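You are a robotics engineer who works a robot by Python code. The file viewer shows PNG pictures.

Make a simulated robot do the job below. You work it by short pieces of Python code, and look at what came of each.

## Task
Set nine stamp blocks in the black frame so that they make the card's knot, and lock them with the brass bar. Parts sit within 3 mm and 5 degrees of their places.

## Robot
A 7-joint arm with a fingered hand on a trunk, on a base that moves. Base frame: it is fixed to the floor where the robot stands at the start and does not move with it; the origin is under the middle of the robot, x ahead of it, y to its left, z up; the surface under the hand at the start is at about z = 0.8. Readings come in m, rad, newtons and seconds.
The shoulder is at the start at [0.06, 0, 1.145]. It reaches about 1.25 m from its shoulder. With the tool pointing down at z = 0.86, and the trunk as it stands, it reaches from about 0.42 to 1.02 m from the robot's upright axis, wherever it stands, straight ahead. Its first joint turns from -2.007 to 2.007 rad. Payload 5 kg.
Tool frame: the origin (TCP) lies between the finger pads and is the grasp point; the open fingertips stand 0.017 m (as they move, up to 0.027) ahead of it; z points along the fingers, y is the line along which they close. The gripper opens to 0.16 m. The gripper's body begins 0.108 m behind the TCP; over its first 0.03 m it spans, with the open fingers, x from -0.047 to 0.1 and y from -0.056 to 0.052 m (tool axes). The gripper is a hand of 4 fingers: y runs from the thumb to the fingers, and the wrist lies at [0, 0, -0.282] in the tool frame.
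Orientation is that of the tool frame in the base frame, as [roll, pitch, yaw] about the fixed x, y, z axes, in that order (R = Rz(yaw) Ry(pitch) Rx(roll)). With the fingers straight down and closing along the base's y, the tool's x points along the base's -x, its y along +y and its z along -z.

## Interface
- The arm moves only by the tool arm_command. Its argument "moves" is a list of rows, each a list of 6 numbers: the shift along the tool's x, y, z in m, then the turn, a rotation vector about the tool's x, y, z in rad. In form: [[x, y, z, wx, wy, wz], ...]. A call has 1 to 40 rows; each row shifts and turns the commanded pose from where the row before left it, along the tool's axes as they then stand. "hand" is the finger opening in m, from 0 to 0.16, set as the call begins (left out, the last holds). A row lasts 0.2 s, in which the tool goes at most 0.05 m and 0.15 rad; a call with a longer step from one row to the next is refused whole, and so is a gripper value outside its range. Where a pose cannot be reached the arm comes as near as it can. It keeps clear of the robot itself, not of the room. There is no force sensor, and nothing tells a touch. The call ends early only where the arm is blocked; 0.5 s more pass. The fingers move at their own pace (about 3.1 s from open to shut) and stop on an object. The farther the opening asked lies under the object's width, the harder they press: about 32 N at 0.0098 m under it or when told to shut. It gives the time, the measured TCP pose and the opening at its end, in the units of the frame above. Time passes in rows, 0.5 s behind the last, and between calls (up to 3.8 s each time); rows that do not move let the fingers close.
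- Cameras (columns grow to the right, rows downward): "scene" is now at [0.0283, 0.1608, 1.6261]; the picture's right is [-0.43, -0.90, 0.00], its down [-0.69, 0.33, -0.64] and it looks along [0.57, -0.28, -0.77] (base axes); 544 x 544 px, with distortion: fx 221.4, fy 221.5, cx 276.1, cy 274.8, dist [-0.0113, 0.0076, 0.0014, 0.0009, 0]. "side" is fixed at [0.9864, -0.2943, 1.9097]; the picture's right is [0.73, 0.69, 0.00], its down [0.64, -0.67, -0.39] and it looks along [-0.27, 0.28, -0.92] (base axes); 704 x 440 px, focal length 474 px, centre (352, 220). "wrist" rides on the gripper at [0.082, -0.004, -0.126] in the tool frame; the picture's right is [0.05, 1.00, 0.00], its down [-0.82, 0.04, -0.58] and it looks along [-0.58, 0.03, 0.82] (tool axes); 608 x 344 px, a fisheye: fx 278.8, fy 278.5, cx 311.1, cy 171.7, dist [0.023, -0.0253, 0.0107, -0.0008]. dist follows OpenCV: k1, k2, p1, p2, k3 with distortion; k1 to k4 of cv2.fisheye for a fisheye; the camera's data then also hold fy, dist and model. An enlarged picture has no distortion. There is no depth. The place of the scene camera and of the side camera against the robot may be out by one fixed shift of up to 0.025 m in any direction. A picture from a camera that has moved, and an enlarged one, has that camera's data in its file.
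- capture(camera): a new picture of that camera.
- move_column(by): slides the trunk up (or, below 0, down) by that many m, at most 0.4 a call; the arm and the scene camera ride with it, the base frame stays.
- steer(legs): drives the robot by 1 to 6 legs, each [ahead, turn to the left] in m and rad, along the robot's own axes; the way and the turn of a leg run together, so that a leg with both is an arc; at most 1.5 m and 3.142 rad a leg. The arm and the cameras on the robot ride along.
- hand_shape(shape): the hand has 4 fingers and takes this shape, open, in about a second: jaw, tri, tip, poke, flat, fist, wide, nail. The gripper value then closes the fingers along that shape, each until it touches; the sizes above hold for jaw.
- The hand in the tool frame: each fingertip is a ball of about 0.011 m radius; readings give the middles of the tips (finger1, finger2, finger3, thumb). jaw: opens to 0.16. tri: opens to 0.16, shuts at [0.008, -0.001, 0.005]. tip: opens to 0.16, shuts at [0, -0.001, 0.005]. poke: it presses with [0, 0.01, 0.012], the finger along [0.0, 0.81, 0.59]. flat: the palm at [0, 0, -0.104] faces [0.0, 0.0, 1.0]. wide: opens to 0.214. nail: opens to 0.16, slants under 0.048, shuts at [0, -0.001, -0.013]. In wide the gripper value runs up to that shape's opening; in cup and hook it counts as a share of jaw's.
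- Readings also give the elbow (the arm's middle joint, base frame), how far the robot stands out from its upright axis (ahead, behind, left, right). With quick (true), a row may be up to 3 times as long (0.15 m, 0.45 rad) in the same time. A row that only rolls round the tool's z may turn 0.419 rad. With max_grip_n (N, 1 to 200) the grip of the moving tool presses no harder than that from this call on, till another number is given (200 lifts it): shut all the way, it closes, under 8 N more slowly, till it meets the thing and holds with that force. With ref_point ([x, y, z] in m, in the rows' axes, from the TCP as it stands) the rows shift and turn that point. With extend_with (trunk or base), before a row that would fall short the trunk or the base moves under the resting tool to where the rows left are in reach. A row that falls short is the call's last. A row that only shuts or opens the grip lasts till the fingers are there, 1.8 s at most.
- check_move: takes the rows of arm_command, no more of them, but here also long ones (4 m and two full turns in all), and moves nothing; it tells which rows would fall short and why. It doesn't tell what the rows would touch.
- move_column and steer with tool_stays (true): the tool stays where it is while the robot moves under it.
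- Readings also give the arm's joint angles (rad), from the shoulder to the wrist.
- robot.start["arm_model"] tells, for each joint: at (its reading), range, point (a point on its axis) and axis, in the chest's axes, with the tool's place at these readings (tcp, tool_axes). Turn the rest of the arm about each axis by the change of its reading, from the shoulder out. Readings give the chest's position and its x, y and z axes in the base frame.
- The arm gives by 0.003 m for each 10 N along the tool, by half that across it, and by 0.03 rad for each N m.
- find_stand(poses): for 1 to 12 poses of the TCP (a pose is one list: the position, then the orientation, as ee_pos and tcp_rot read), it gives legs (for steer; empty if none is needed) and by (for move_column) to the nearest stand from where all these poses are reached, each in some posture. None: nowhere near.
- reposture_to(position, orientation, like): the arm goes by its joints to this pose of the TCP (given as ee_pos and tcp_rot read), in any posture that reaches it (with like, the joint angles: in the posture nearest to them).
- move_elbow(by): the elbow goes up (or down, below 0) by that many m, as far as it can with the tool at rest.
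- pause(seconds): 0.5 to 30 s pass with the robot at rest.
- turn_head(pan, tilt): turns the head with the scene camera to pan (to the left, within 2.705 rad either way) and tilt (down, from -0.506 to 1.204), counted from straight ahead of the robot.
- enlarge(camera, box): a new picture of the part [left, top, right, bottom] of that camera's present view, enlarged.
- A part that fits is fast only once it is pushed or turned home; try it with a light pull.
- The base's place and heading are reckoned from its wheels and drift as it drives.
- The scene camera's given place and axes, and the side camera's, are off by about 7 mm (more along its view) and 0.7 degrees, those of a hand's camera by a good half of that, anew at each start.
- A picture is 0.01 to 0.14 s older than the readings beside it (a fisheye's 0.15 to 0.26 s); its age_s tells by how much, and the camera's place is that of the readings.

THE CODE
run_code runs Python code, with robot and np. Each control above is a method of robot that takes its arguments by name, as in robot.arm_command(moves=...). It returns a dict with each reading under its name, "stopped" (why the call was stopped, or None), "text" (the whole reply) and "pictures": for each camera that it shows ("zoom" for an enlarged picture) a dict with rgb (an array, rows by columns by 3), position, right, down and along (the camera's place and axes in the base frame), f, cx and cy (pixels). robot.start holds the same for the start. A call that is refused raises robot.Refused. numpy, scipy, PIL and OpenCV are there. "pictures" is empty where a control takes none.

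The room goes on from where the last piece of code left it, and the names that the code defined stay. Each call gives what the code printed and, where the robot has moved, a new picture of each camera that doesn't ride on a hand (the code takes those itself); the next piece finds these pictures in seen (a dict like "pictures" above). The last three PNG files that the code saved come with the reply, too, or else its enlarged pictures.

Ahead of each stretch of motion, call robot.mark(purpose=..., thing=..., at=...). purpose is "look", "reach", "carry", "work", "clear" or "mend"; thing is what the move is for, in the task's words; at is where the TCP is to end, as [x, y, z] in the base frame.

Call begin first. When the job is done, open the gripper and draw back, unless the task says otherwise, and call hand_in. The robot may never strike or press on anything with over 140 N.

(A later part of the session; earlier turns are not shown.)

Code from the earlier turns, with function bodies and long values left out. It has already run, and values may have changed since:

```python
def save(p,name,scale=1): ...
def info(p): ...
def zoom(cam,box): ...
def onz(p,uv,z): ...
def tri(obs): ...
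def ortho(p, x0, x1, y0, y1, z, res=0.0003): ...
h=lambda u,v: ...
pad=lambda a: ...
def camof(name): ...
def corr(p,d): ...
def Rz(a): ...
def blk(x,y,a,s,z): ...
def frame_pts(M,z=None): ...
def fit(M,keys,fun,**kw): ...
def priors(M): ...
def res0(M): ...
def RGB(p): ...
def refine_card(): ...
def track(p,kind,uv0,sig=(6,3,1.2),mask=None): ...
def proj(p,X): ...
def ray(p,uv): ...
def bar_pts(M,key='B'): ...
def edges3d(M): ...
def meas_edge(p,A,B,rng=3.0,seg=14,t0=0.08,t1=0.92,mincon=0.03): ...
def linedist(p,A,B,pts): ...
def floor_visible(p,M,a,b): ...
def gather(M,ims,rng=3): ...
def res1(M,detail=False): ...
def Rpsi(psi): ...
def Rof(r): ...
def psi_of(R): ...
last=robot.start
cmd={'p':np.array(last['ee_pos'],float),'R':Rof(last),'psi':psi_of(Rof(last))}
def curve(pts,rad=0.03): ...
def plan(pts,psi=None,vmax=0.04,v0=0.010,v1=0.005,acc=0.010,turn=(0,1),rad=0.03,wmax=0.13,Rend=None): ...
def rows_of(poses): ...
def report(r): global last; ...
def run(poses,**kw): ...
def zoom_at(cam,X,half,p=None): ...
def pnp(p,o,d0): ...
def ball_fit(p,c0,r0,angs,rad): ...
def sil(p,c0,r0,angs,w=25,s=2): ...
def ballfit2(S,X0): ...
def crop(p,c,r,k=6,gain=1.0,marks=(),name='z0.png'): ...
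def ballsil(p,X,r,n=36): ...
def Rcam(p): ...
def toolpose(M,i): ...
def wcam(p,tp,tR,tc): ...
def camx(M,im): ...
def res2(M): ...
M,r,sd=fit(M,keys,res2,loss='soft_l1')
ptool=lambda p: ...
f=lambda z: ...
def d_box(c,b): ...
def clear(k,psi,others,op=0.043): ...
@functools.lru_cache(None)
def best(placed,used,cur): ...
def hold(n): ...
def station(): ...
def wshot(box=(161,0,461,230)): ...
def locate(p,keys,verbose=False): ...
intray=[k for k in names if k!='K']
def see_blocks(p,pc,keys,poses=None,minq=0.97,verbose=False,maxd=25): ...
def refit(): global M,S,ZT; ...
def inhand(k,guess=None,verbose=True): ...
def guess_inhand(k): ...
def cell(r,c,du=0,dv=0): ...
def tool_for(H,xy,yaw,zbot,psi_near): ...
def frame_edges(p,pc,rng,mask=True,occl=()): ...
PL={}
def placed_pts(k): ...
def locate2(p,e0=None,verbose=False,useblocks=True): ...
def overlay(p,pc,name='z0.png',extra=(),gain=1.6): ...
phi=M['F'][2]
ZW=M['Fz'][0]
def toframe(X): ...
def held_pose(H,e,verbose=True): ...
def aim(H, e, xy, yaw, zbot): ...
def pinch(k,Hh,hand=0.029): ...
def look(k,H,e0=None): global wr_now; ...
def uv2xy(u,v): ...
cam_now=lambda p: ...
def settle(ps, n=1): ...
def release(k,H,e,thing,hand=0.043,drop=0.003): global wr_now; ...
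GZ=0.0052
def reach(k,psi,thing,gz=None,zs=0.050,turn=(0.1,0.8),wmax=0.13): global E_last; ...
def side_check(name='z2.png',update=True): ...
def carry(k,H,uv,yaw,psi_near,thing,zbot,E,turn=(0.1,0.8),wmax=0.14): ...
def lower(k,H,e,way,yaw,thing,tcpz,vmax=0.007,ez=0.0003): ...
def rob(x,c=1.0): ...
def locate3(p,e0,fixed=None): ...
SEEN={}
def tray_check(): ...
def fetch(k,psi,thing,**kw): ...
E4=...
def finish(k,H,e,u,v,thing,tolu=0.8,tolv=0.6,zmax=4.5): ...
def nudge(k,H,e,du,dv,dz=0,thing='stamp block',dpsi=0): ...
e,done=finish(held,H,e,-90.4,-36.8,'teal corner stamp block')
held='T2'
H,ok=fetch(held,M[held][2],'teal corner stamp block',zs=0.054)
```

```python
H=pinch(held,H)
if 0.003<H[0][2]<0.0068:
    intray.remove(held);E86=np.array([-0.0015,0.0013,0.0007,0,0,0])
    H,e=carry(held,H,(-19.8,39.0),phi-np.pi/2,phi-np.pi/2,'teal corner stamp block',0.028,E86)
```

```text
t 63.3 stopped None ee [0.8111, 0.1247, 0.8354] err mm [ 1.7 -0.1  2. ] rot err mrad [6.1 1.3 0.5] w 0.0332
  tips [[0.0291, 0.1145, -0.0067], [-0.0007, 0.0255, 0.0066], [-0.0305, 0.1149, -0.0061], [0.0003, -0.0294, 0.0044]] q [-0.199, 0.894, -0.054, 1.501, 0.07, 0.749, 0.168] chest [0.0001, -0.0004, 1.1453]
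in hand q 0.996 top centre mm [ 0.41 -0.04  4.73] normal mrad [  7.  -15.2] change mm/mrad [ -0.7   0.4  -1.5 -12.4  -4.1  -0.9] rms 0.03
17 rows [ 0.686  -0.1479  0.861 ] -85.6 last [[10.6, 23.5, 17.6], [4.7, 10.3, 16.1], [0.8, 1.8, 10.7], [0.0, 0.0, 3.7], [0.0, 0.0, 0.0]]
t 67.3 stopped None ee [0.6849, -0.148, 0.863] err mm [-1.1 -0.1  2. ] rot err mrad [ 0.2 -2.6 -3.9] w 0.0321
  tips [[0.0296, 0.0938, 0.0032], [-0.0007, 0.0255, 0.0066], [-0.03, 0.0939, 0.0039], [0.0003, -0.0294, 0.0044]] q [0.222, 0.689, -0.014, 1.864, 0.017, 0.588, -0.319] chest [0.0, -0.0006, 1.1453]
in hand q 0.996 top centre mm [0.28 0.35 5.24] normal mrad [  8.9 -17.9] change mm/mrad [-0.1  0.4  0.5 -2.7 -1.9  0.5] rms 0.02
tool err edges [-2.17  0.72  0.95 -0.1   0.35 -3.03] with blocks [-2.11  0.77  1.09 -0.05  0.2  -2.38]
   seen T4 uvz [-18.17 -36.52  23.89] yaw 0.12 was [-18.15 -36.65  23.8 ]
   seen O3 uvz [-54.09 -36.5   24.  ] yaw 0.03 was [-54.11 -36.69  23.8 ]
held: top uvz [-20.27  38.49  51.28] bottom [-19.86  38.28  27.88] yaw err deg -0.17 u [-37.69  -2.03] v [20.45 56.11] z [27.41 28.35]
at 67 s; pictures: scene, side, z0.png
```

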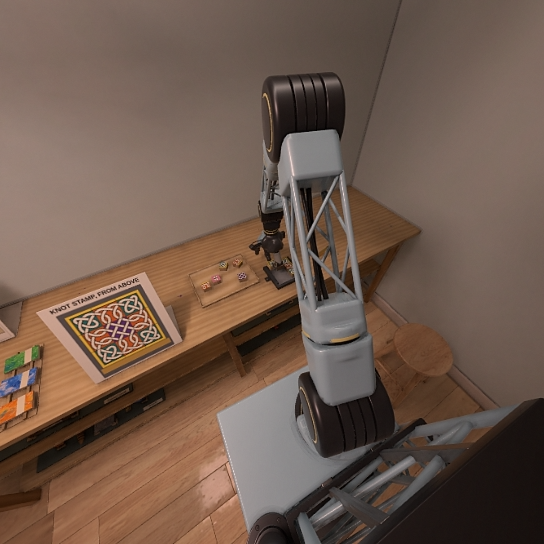

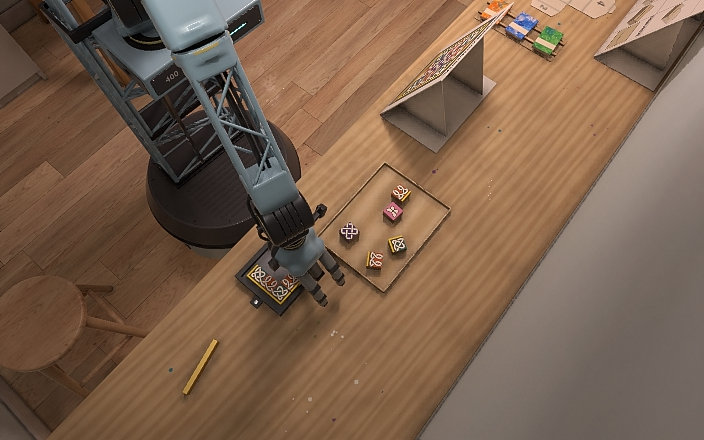

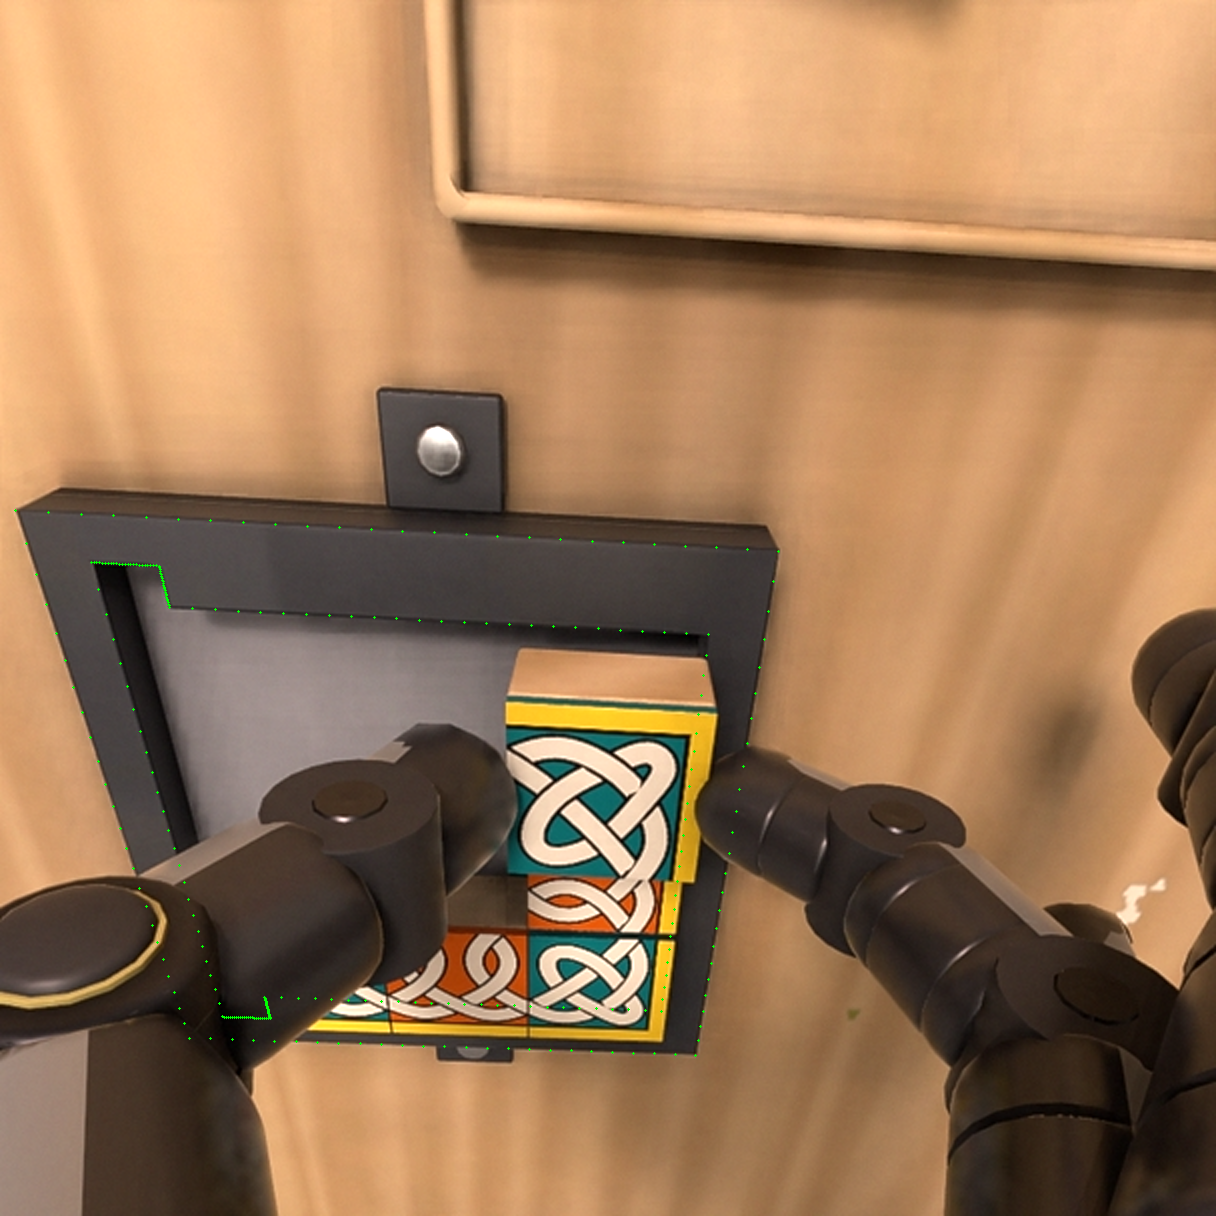

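```python
e[0]=-0.0018;e[1]=0.0011
H,e=lower(held,H,e,[(-19.8,38.7,22.0),(-19.7,35.4,18.0),(-19.4,35.4,9.5),(-18.4,36.6,None)],phi-np.pi/2,'teal corner stamp block',ZW+0.0188,vmax=0.004,ez=0.0007)
e,done=finish(held,H,e,-18.4,36.5,'teal corner stamp block')
```

```text
t 69.4 stopped None ee [0.6865, -0.1495, 0.8382] err mm [-0.8  0.3  2.2] rot err mrad [ 0.2 -2.6 -6.8] w 0.0321
  tips [[0.0296, 0.0938, 0.0032], [-0.0007, 0.0255, 0.0066], [-0.03, 0.0939, 0.0039], [0.0003, -0.0294, 0.0044]] q [0.225, 0.73, -0.012, 1.857, 0.017, 0.553, -0.321] chest [0.0001, -0.0006, 1.1453]
in hand q 0.996 top centre mm [0.26 0.35 5.23] normal mrad [ 17.  -17.3] change mm/mrad [-0.  -0.  -0.   0.6 -8.1 -1.3] rms 0.03
tool err edges [-1.83  0.88  1.89 -0.24  0.13 -5.62] with blocks [-1.77  1.03  1.97 -0.75  0.23 -4.57]
   seen O2 uvz [-18.21  -0.5   23.8 ] yaw -0.12 was [-18.27   1.31  23.8 ]
   seen T4 uvz [-18.15 -36.24  24.07] yaw 0.16 was [-18.15 -36.65  23.8 ]
   seen O3 uvz [-54.07 -36.46  24.  ] yaw 0.08 was [-54.11 -36.69  23.8 ]
held: top uvz [-18.71  36.67  27.08] bottom [-18.31  36.25   3.69] yaw err deg -0.05 u [-36.1   -0.52] v [18.47 54.04] z [3.07 4.31]
t 70.9 stopped None ee [0.6866, -0.1494, 0.8381] err mm [-0.7  0.4  2.1] rot err mrad [ 0.2 -2.6 -6.8] w 0.0423
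  tips [[0.0303, 0.1194, -0.0118], [-0.0004, 0.032, 0.0068], [-0.0295, 0.1209, -0.0109], [-0.0003, -0.0334, 0.0041]] q [0.225, 0.73, -0.012, 1.857, 0.017, 0.553, -0.321] chest [0.0, -0.0006, 1.1453]
tool err edges [-1.82  0.82  1.35 -0.25  0.   -5.6 ] with blocks [-1.77  0.96  1.41 -0.56  0.15 -4.66]
   seen O2 uvz [-18.21  -0.44  23.85] yaw -0.08 was [-18.27   1.31  23.8 ]
   seen T4 uvz [-18.15 -36.24  24.08] yaw 0.17 was [-18.15 -36.65  23.8 ]
   seen O3 uvz [-54.07 -36.46  24.  ] yaw 0.05 was [-54.11 -36.69  23.8 ]
in hand q 0.996 top centre mm [-0.06  0.2   8.13] normal mrad [1.1 0.4] change mm/mrad [-0.3 -0.1  0.2 17.8 15.9 -6.2] rms 0.08
held: top uvz [-18.86  36.28  23.63] bottom [-18.87  36.24   0.23] yaw err deg 0.3 u [-36.75  -1.  ] v [18.37 54.11] z [0.19 0.27]
at 71 s; pictures: scene, side, z0.png
```

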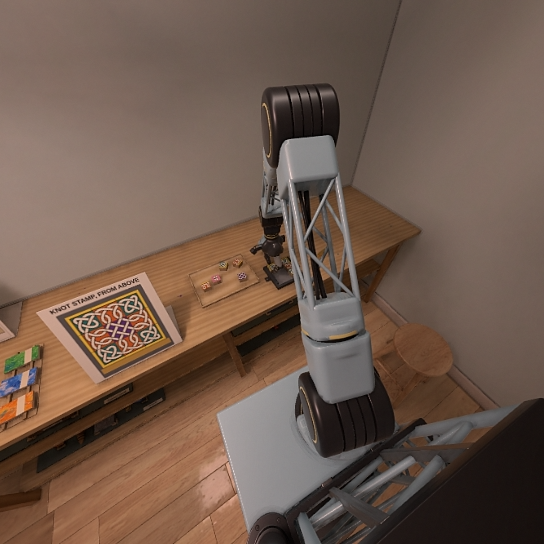

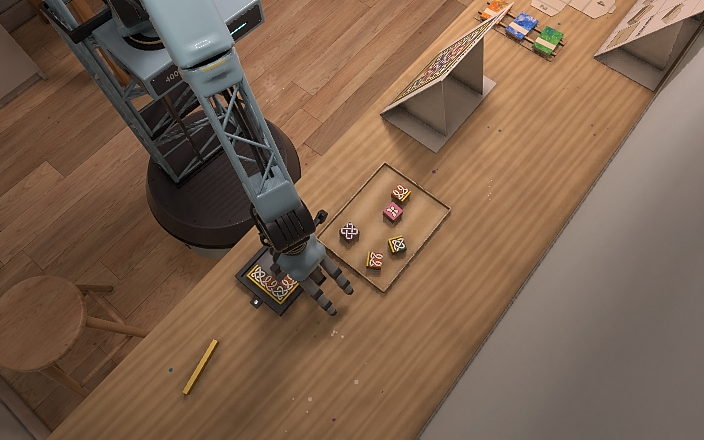

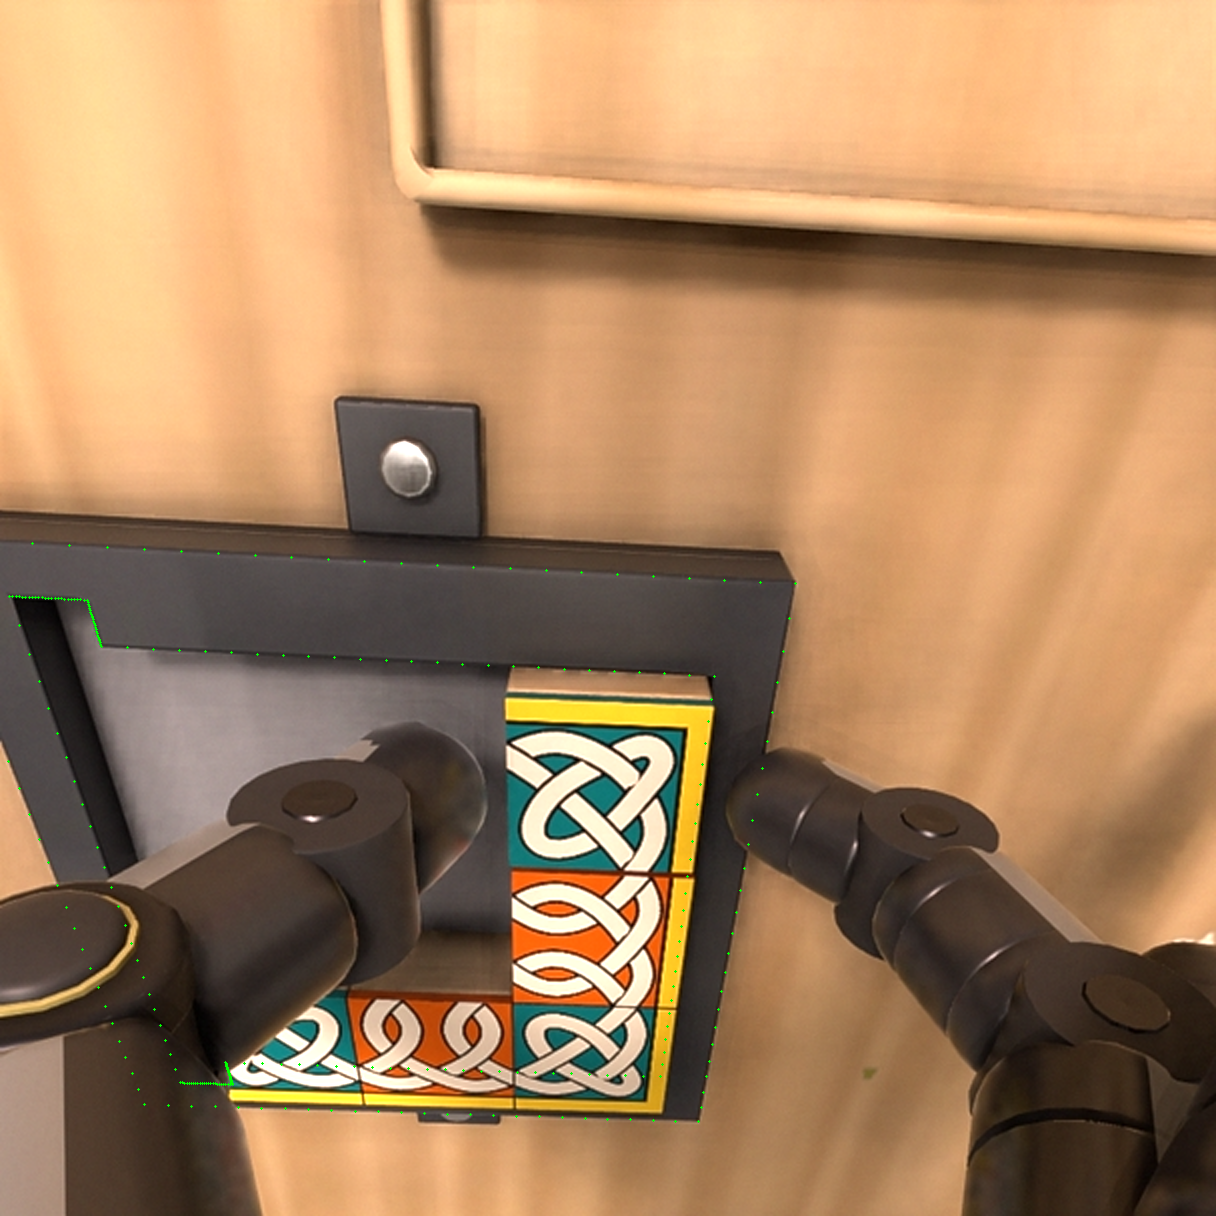

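```python
PL['O2']=SEEN['O2'].copy()
tray_check()
def fetch(k,psi,thing,**kw):
    H,ok=reach(k,psi,thing,**kw)
    ok=abs(H[0][0])<0.0025 and abs(H[0][1])<0.0025 and abs(last['ee_pos'][2]-cmd['p'][2]-0.001)<0.0016;print(ok)
    if ok:
        H=pinch(k,(np.r_[H[0][:2],GZ],H[1]));save(wshot(),'z1.png',2)
    side_check()
    return H,ok and 0.0025<H[0][2]<0.0065
E_tray=np.array([-0.0009,0.0,0.0003,0,0,0]);GZ=0.0048
held='O4'
H,ok=fetch(held,M[held][2]+np.pi/2,'orange edge stamp block')
if ok:
    intray.remove(held)
    H,e=carry(held,H,(-58.5,35.0),phi-np.pi/2,phi,'orange edge stamp block',0.018,E4)
```

```text
tray P [0.  0.  0.1];   tray O1 [-0.   0.   0.2];   tray T1 [0.  0.  0.3];   tray O4 [-0.   0.  -0.1];
t 74.7 stopped None ee [0.7237, 0.1664, 0.8353] err mm [2.6 0.4 2.3] rot err mrad [-2.1  1.5 -4.3] w 0.0423
  tips [[0.0297, 0.1252, -0.015], [-0.0004, 0.032, 0.0068], [-0.0299, 0.1238, -0.0144], [-0.0003, -0.0334, 0.0041]] q [-0.267, 0.784, -0.026, 1.745, 0.03, 0.613, 0.161] chest [0.0, -0.0005, 1.1453]
tool err mm/mrad [-1.48  1.48  0.91 -1.28  0.81 -1.09] rms 0.07 ['O4']
in hand q 0.994 top centre mm [-1.57  0.42  5.61] normal mrad [-2.6 -2.6] change mm/mrad [-0.1 -0.1  0.2 -1.7  1.4 -0.5] rms 0.08
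True
t 75.8 stopped None ee [0.7237, 0.1664, 0.8353] err mm [2.6 0.4 2.3] rot err mrad [-2.1  1.5 -4.3] w 0.0337
  tips [[0.0295, 0.1143, -0.0065], [-0.0001, 0.0254, 0.0061], [-0.0296, 0.1144, -0.0077], [-0.0005, -0.0286, 0.0047]] q [-0.267, 0.784, -0.026, 1.745, 0.03, 0.613, 0.161] chest [0.0, -0.0004, 1.1453]
in hand q 0.994 top centre mm [-0.93 -0.14  5.44] normal mrad [ -7.1 -19.1] change mm/mrad [  0.6  -0.6   0.6 -16.5   4.5   0.8] rms 0.08
   side O2 uv [-18.15  -0.53] yaw -0.11 was [-18.21  -0.44  23.85]
   side T4 uv [-18.14 -36.65] yaw 0.03 was [-18.15 -36.65  23.8 ]
   side O3 uv [-54.11 -36.69] yaw 0.03 was [-54.11 -36.69  23.8 ]
   side T3 uv [-90.09 -36.74] yaw -0.03 was [-90.09 -36.74  23.8 ]
   side T2 uv [-18.69  36.25] yaw 0.28 was [-18.86  36.28  23.63]
21 rows [ 0.6463 -0.1536  0.852 ] 4.4 last [[4.5, 19.4, 27.0], [1.3, 5.6, 21.5], [0.1, 0.4, 11.6], [0.0, 0.0, 3.9], [0.0, 0.0, 0.0]]
t 80.7 stopped None ee [0.6472, -0.1527, 0.8549] err mm [0.9 0.9 2.9] rot err mrad [ 3.5  1.3 -0.9] w 0.0316
  tips [[0.0302, 0.0949, 0.0041], [-0.0002, 0.0257, 0.0068], [-0.0295, 0.0987, 0.0028], [0.0002, -0.0281, 0.0042]] q [0.545, 0.689, 0.361, 1.963, -0.429, 0.564, -1.538] chest [0.0001, -0.0007, 1.1453]
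in hand q 0.972 top centre mm [-0.99  0.75  6.11] normal mrad [-7.5 13.2] change mm/mrad [-0.1  0.9  0.7 32.3  0.4  0.4] rms 0.17
tool err edges [-2.09  1.16  1.56  0.21  0.62  1.39] with blocks [-2.04  1.06  1.64  1.05 -0.01 -0.15]
   seen O3 uvz [-54.16 -36.62  23.91] yaw 0.1 was [-54.11 -36.69  23.8 ]
   seen T3 uvz [-90.12 -36.74  23.83] yaw -0.0 was [-90.09 -36.74  23.8 ]
   seen T2 uvz [-18.34  36.25  23.37] yaw 0.19 was [-18.69  36.25  23.8 ]
held: top uvz [-59.51  36.57  41.96] bottom [-59.68  36.29  18.56] yaw err deg 0.08 u [-77.48 -41.88] v [18.49 54.09] z [18.21 18.91]
at 81 s; pictures: scene, side, z1.png, z2.png, z0.png
```

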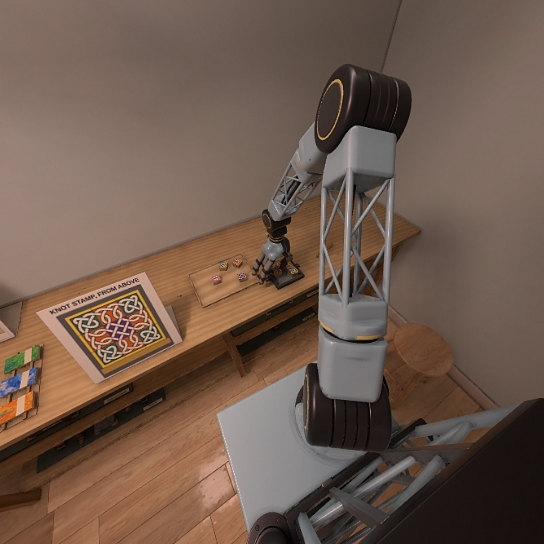

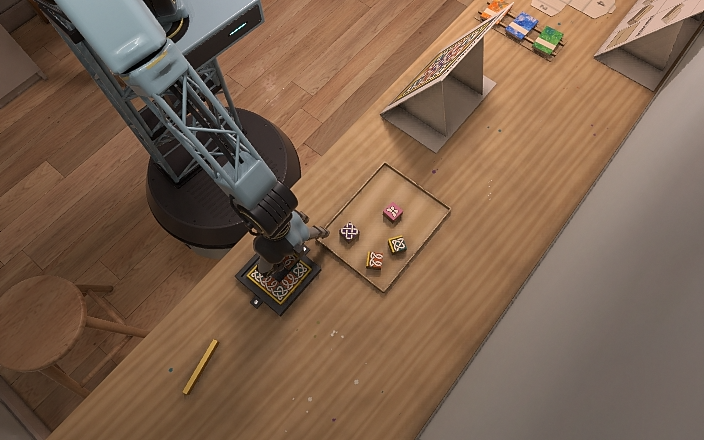

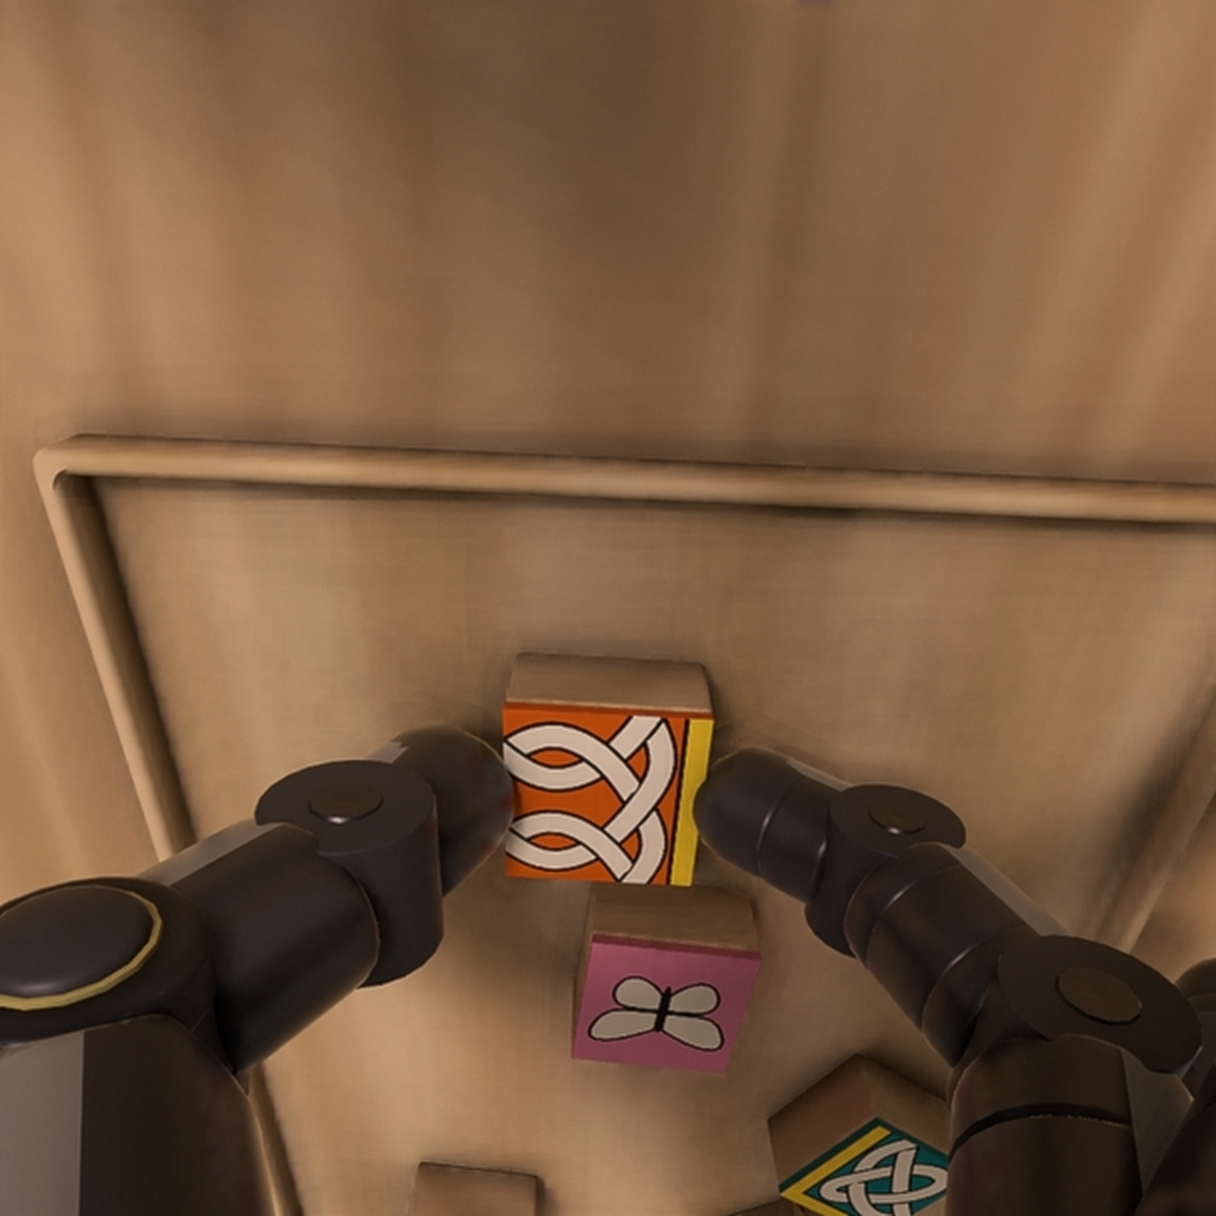

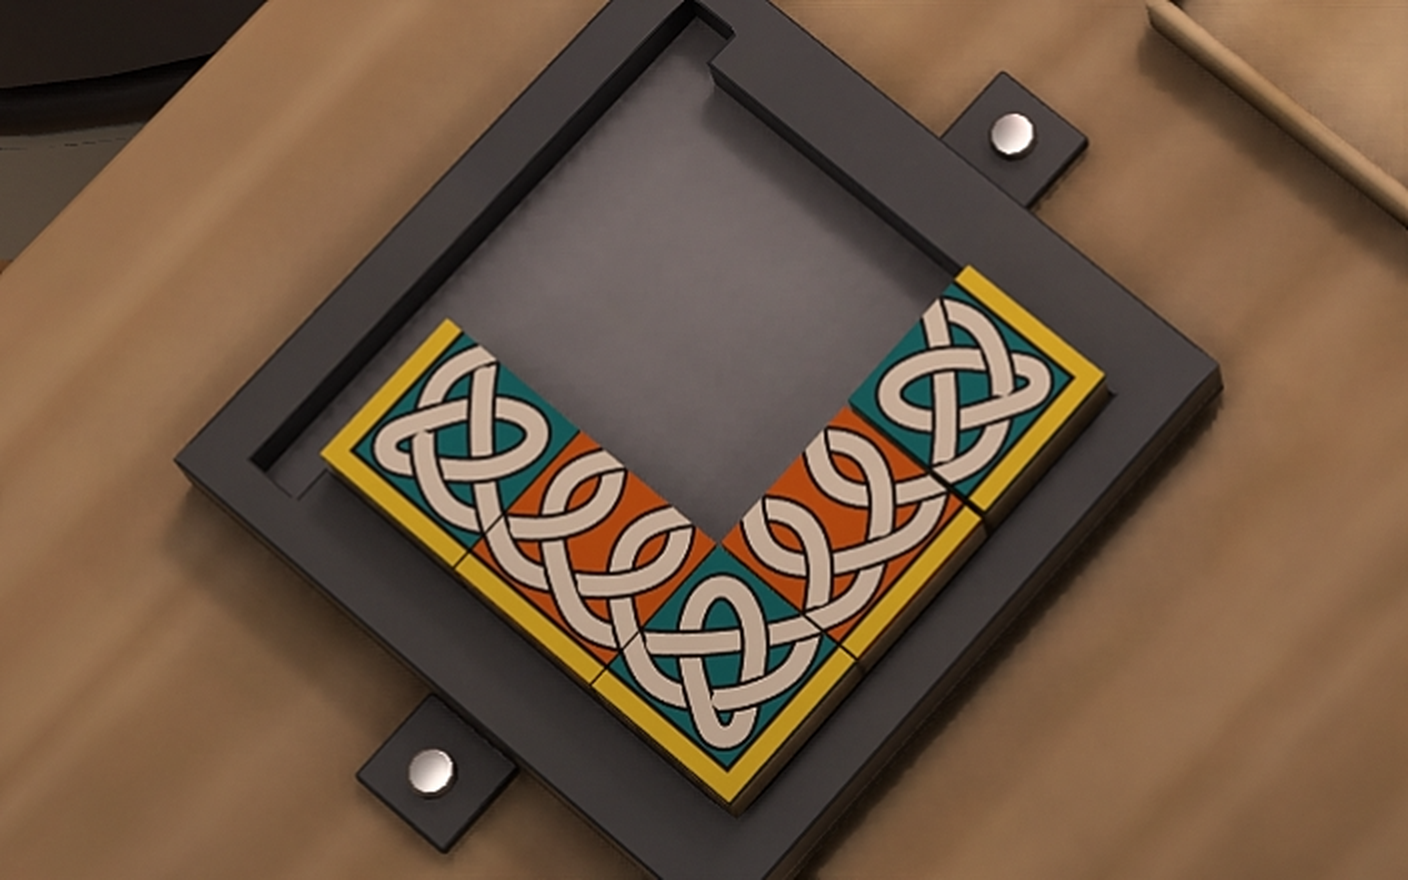

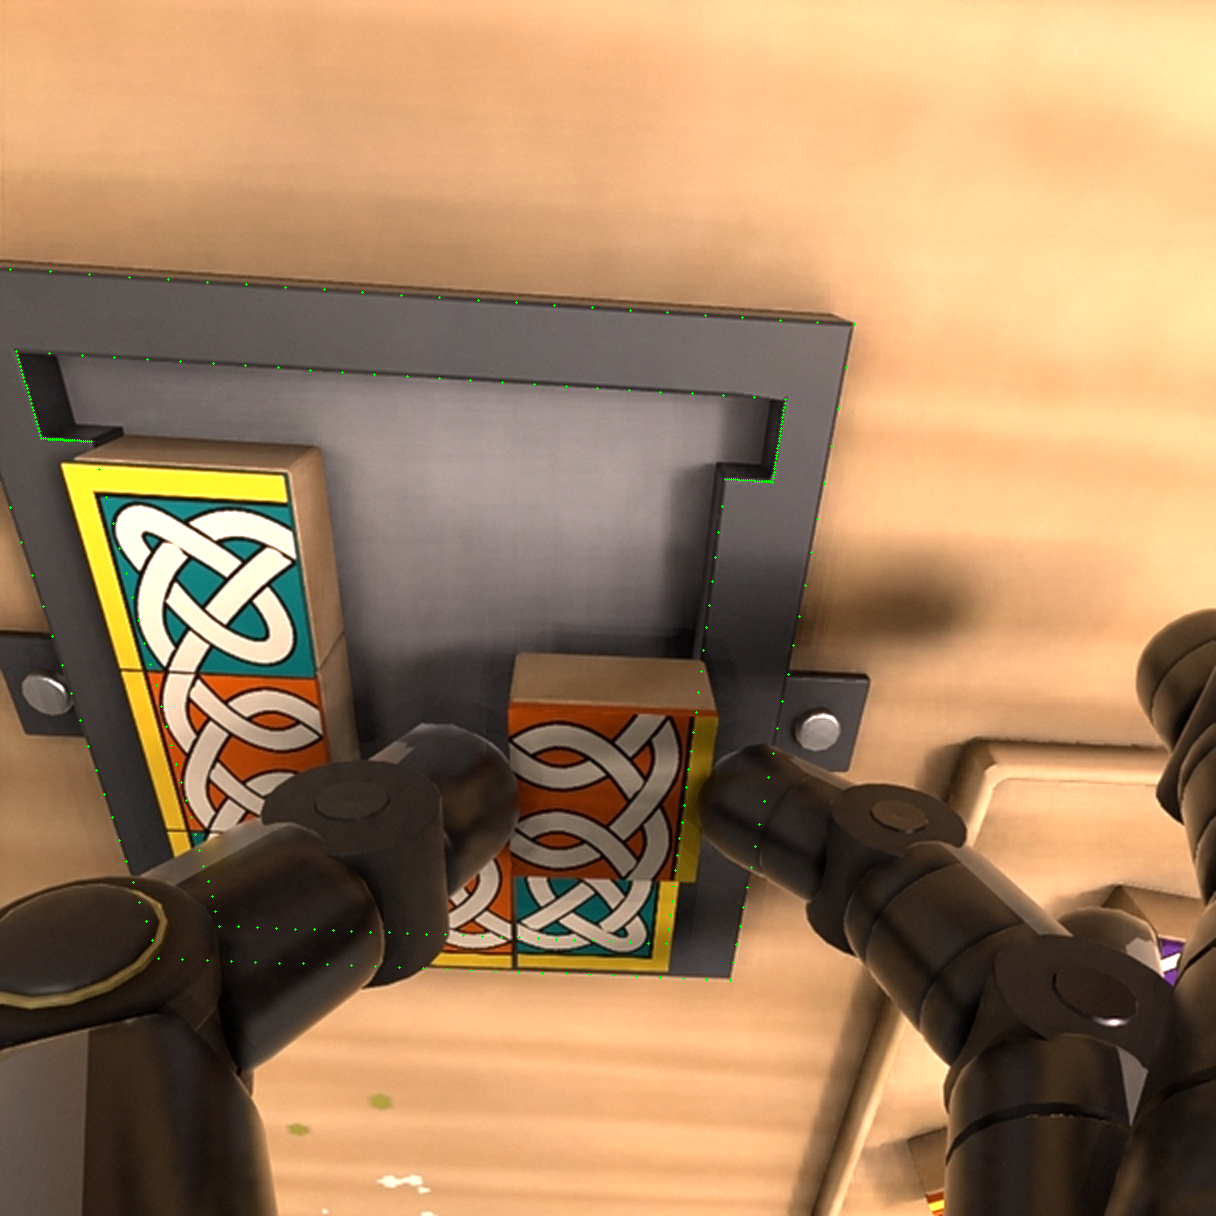

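```python
H,e=lower(held,H,e,[(-57.5,35.2,14),(-56.3,35.3,7),(-54.3,37.0,None)],phi-np.pi/2,'orange edge stamp block',ZW+0.0188,ez=0.0012)
e,done=finish(held,H,e,-54.4,36.8,'orange edge stamp block',tolv=0.45)
```

```text
t 82.2 stopped None ee [0.6511, -0.1527, 0.8374] err mm [-0.5 -0.1  1.9] rot err mrad [2.4 3.2 0.4] w 0.0315
  tips [[0.0302, 0.0949, 0.0041], [-0.0002, 0.0257, 0.0068], [-0.0295, 0.0987, 0.0028], [0.0002, -0.0281, 0.0042]] q [0.527, 0.723, 0.346, 1.948, -0.442, 0.546, -1.525] chest [-0.0002, -0.0007, 1.1453]
in hand q 0.968 top centre mm [-0.83  0.74  6.04] normal mrad [-3.7 13.6] change mm/mrad [ 0.2 -0.  -0.1  0.5 -3.8  1.3] rms 0.25
tool err edges [-1.62 -0.15  1.54  0.15  0.35 -0.33] with blocks [-1.62 -0.14  1.37 -1.14  2.47  2.04]
   seen T3 uvz [-90.14 -36.73  23.76] yaw 0.04 was [-90.09 -36.74  23.8 ]
   seen T2 uvz [-17.87  36.37  23.1 ] yaw 0.06 was [-18.69  36.25  23.8 ]
held: top uvz [-54.01  35.98  25.18] bottom [-54.15  35.64   1.78] yaw err deg 0.05 u [-71.95 -36.36] v [17.85 53.43] z [1.41 2.15]
NOT released
at 82 s; pictures: scene, side, z0.png
```

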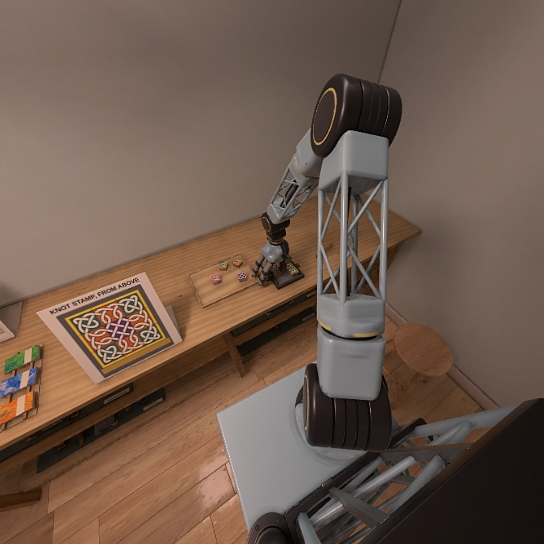

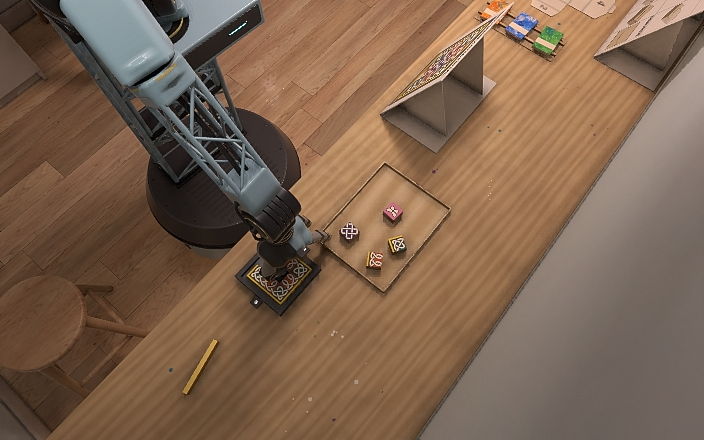

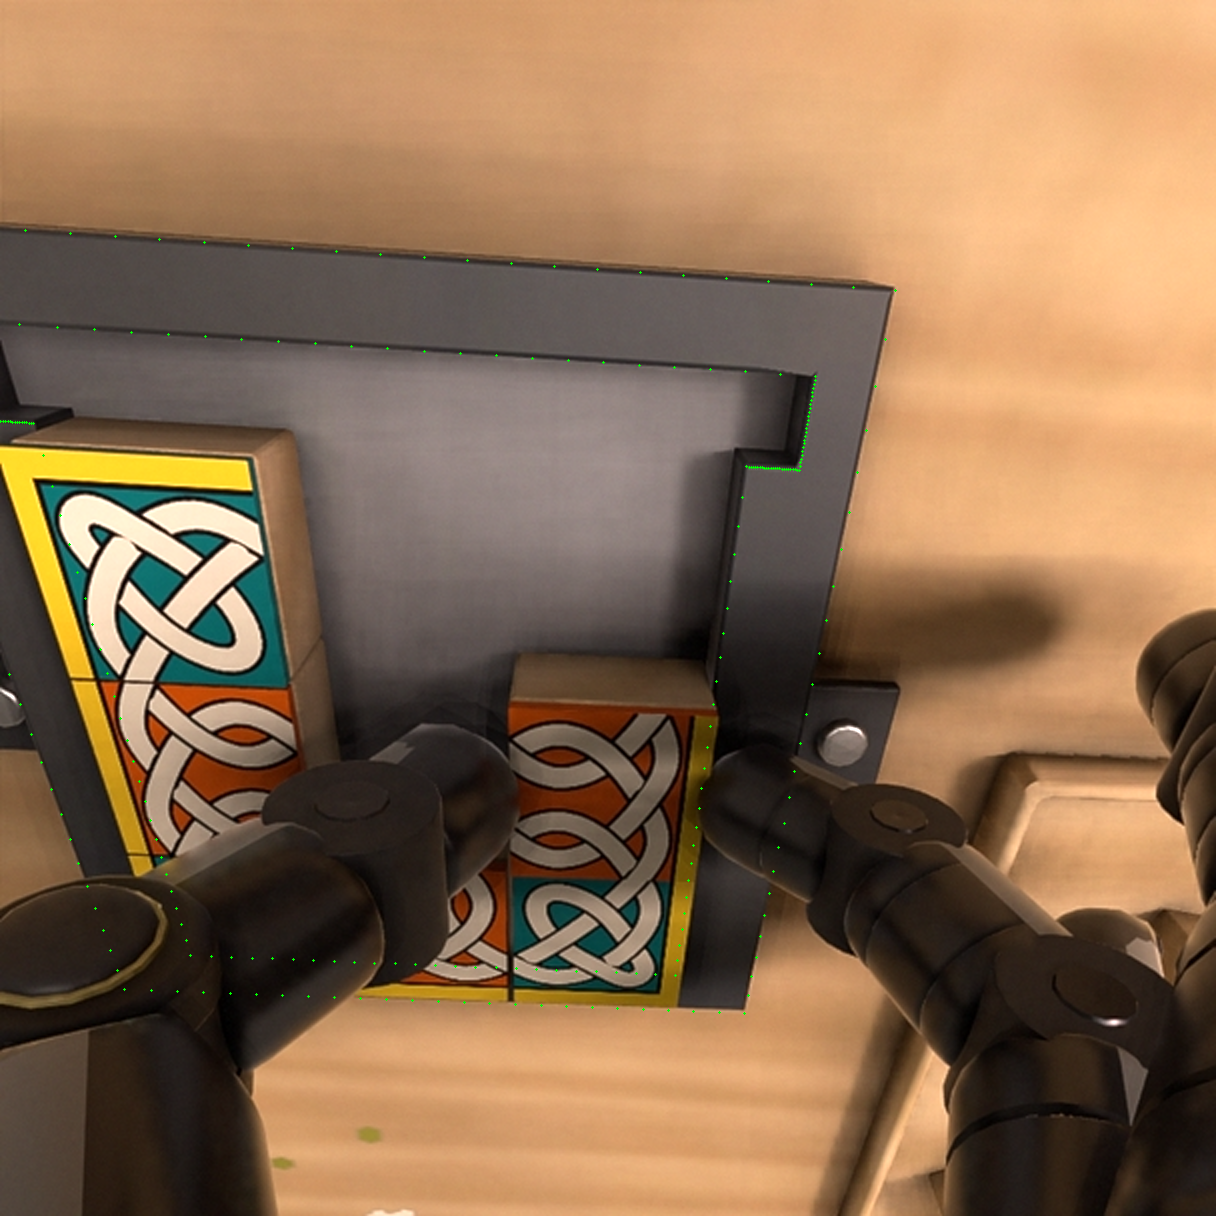

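```python
PL['T2'][:2]=uv2xy(-18.2,36.3)
H,e=nudge(held,H,e,-0.2,1.5,-0.3,'orange edge stamp block')
e,done=finish(held,H,e,-54.3,36.8,'orange edge stamp block',tolv=0.45)
```

```text
t 82.9 stopped None ee [0.6508, -0.1525, 0.8366] err mm [-0.5 -1.4  1.4] rot err mrad [2.5 1.2 0.4] w 0.0319
  tips [[0.0302, 0.0949, 0.0041], [0.0003, 0.025, 0.0051], [-0.0295, 0.0987, 0.0028], [0.0001, -0.0283, 0.0044]] q [0.524, 0.723, 0.344, 1.95, -0.443, 0.543, -1.522] chest [-0.0002, -0.0007, 1.1453]
in hand q 0.969 top centre mm [-0.62  0.06  5.96] normal mrad [-2. -2.] change mm/mrad [  0.2  -0.7  -0.1 -15.6  -1.7  -0.3] rms 0.19
tool err edges [-1.16 -0.65  1.22  0.21  0.27 -0.19] with blocks [-1.11 -0.64  1.28  0.15  1.01  1.31]
   seen T3 uvz [-90.12 -36.73  23.79] yaw -0.01 was [-90.09 -36.74  23.8 ]
   seen T2 uvz [-17.86  36.39  23.46] yaw -0.04 was [-18.2  36.3  23.8]
held: top uvz [-53.93  36.27  24.86] bottom [-54.    36.32   1.46] yaw err deg 0.02 u [-71.79 -36.22] v [18.54 54.11] z [1.37 1.56]
NOT released
at 83 s; pictures: scene, side, z0.png
```

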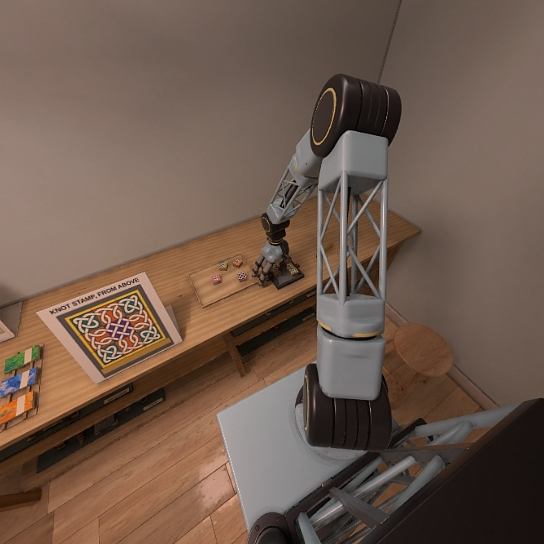

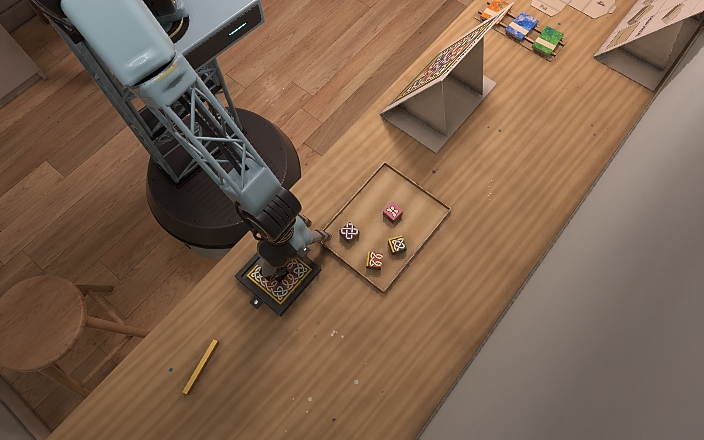

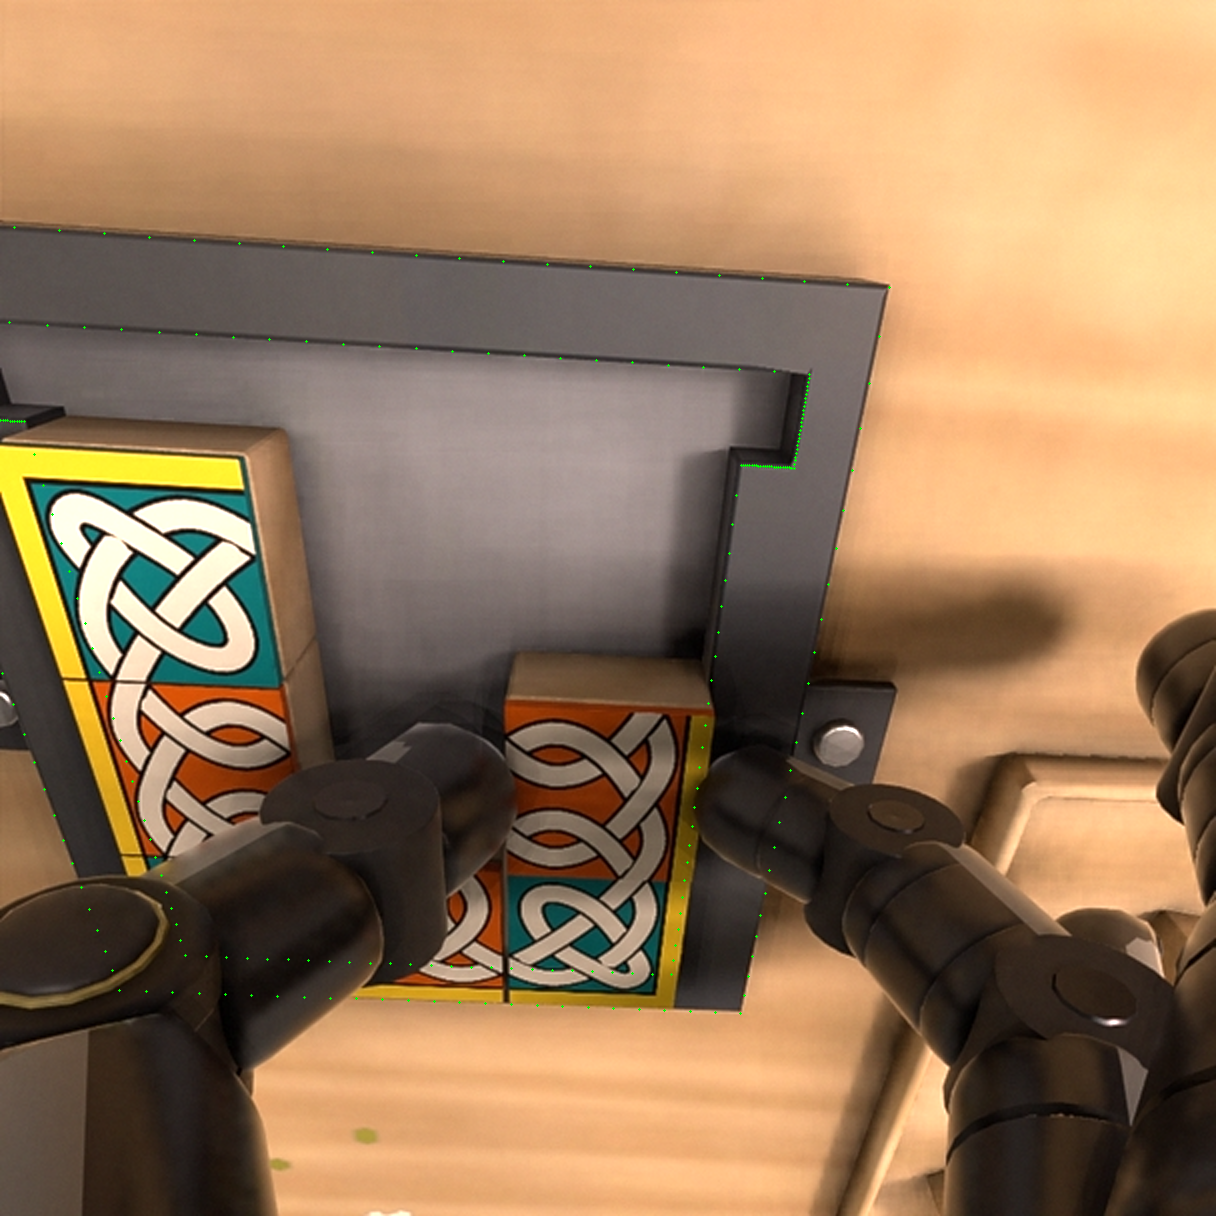

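```python
e=release(held,H,e,'orange edge stamp block')
tray_check()
print(np.round(toframe(PL['O4'][[0,1,3]])*1e3,2))
```

```text
t 84.4 stopped None ee [0.6519, -0.1492, 0.8369] err mm [0.6 1.9 1.7] rot err mrad [3.5 1.3 0.4] w 0.0422
  tips [[0.0294, 0.1156, -0.0072], [0.0, 0.0318, 0.0062], [-0.0304, 0.115, -0.0055], [0.0003, -0.0355, 0.0042]] q [0.524, 0.723, 0.346, 1.951, -0.443, 0.541, -1.522] chest [0.0, -0.0006, 1.1453]
tool err edges [-1.16  0.45  0.37  0.46  0.3   0.14] with blocks [-1.09  0.47  0.49  0.94  0.16  1.41]
   seen T3 uvz [-90.12 -36.72  23.84] yaw -0.01 was [-90.09 -36.74  23.8 ]
   seen T2 uvz [-18.1   36.34  23.68] yaw -0.03 was [-18.2  36.3  23.8]
in hand q 0.977 top centre mm [-0.39 -1.02  6.45] normal mrad [-1.5  0.9] change mm/mrad [ 0.2 -1.1  0.2  2.9 -0.5  1.1] rms 0.24
held: top uvz [-54.06  36.29  23.58] bottom [-54.1   36.29   0.18] yaw err deg -0.04 u [-71.89 -36.31] v [18.51 54.08] z [0.15 0.21]
   tray P [ 0.   0.  -0.1];   tray O1 [-0.   0.   0.2];   tray T1 [0.  0.  0.3];
[[-54.06  36.29  23.58]]
at 84 s; pictures: scene, side, z0.png
```

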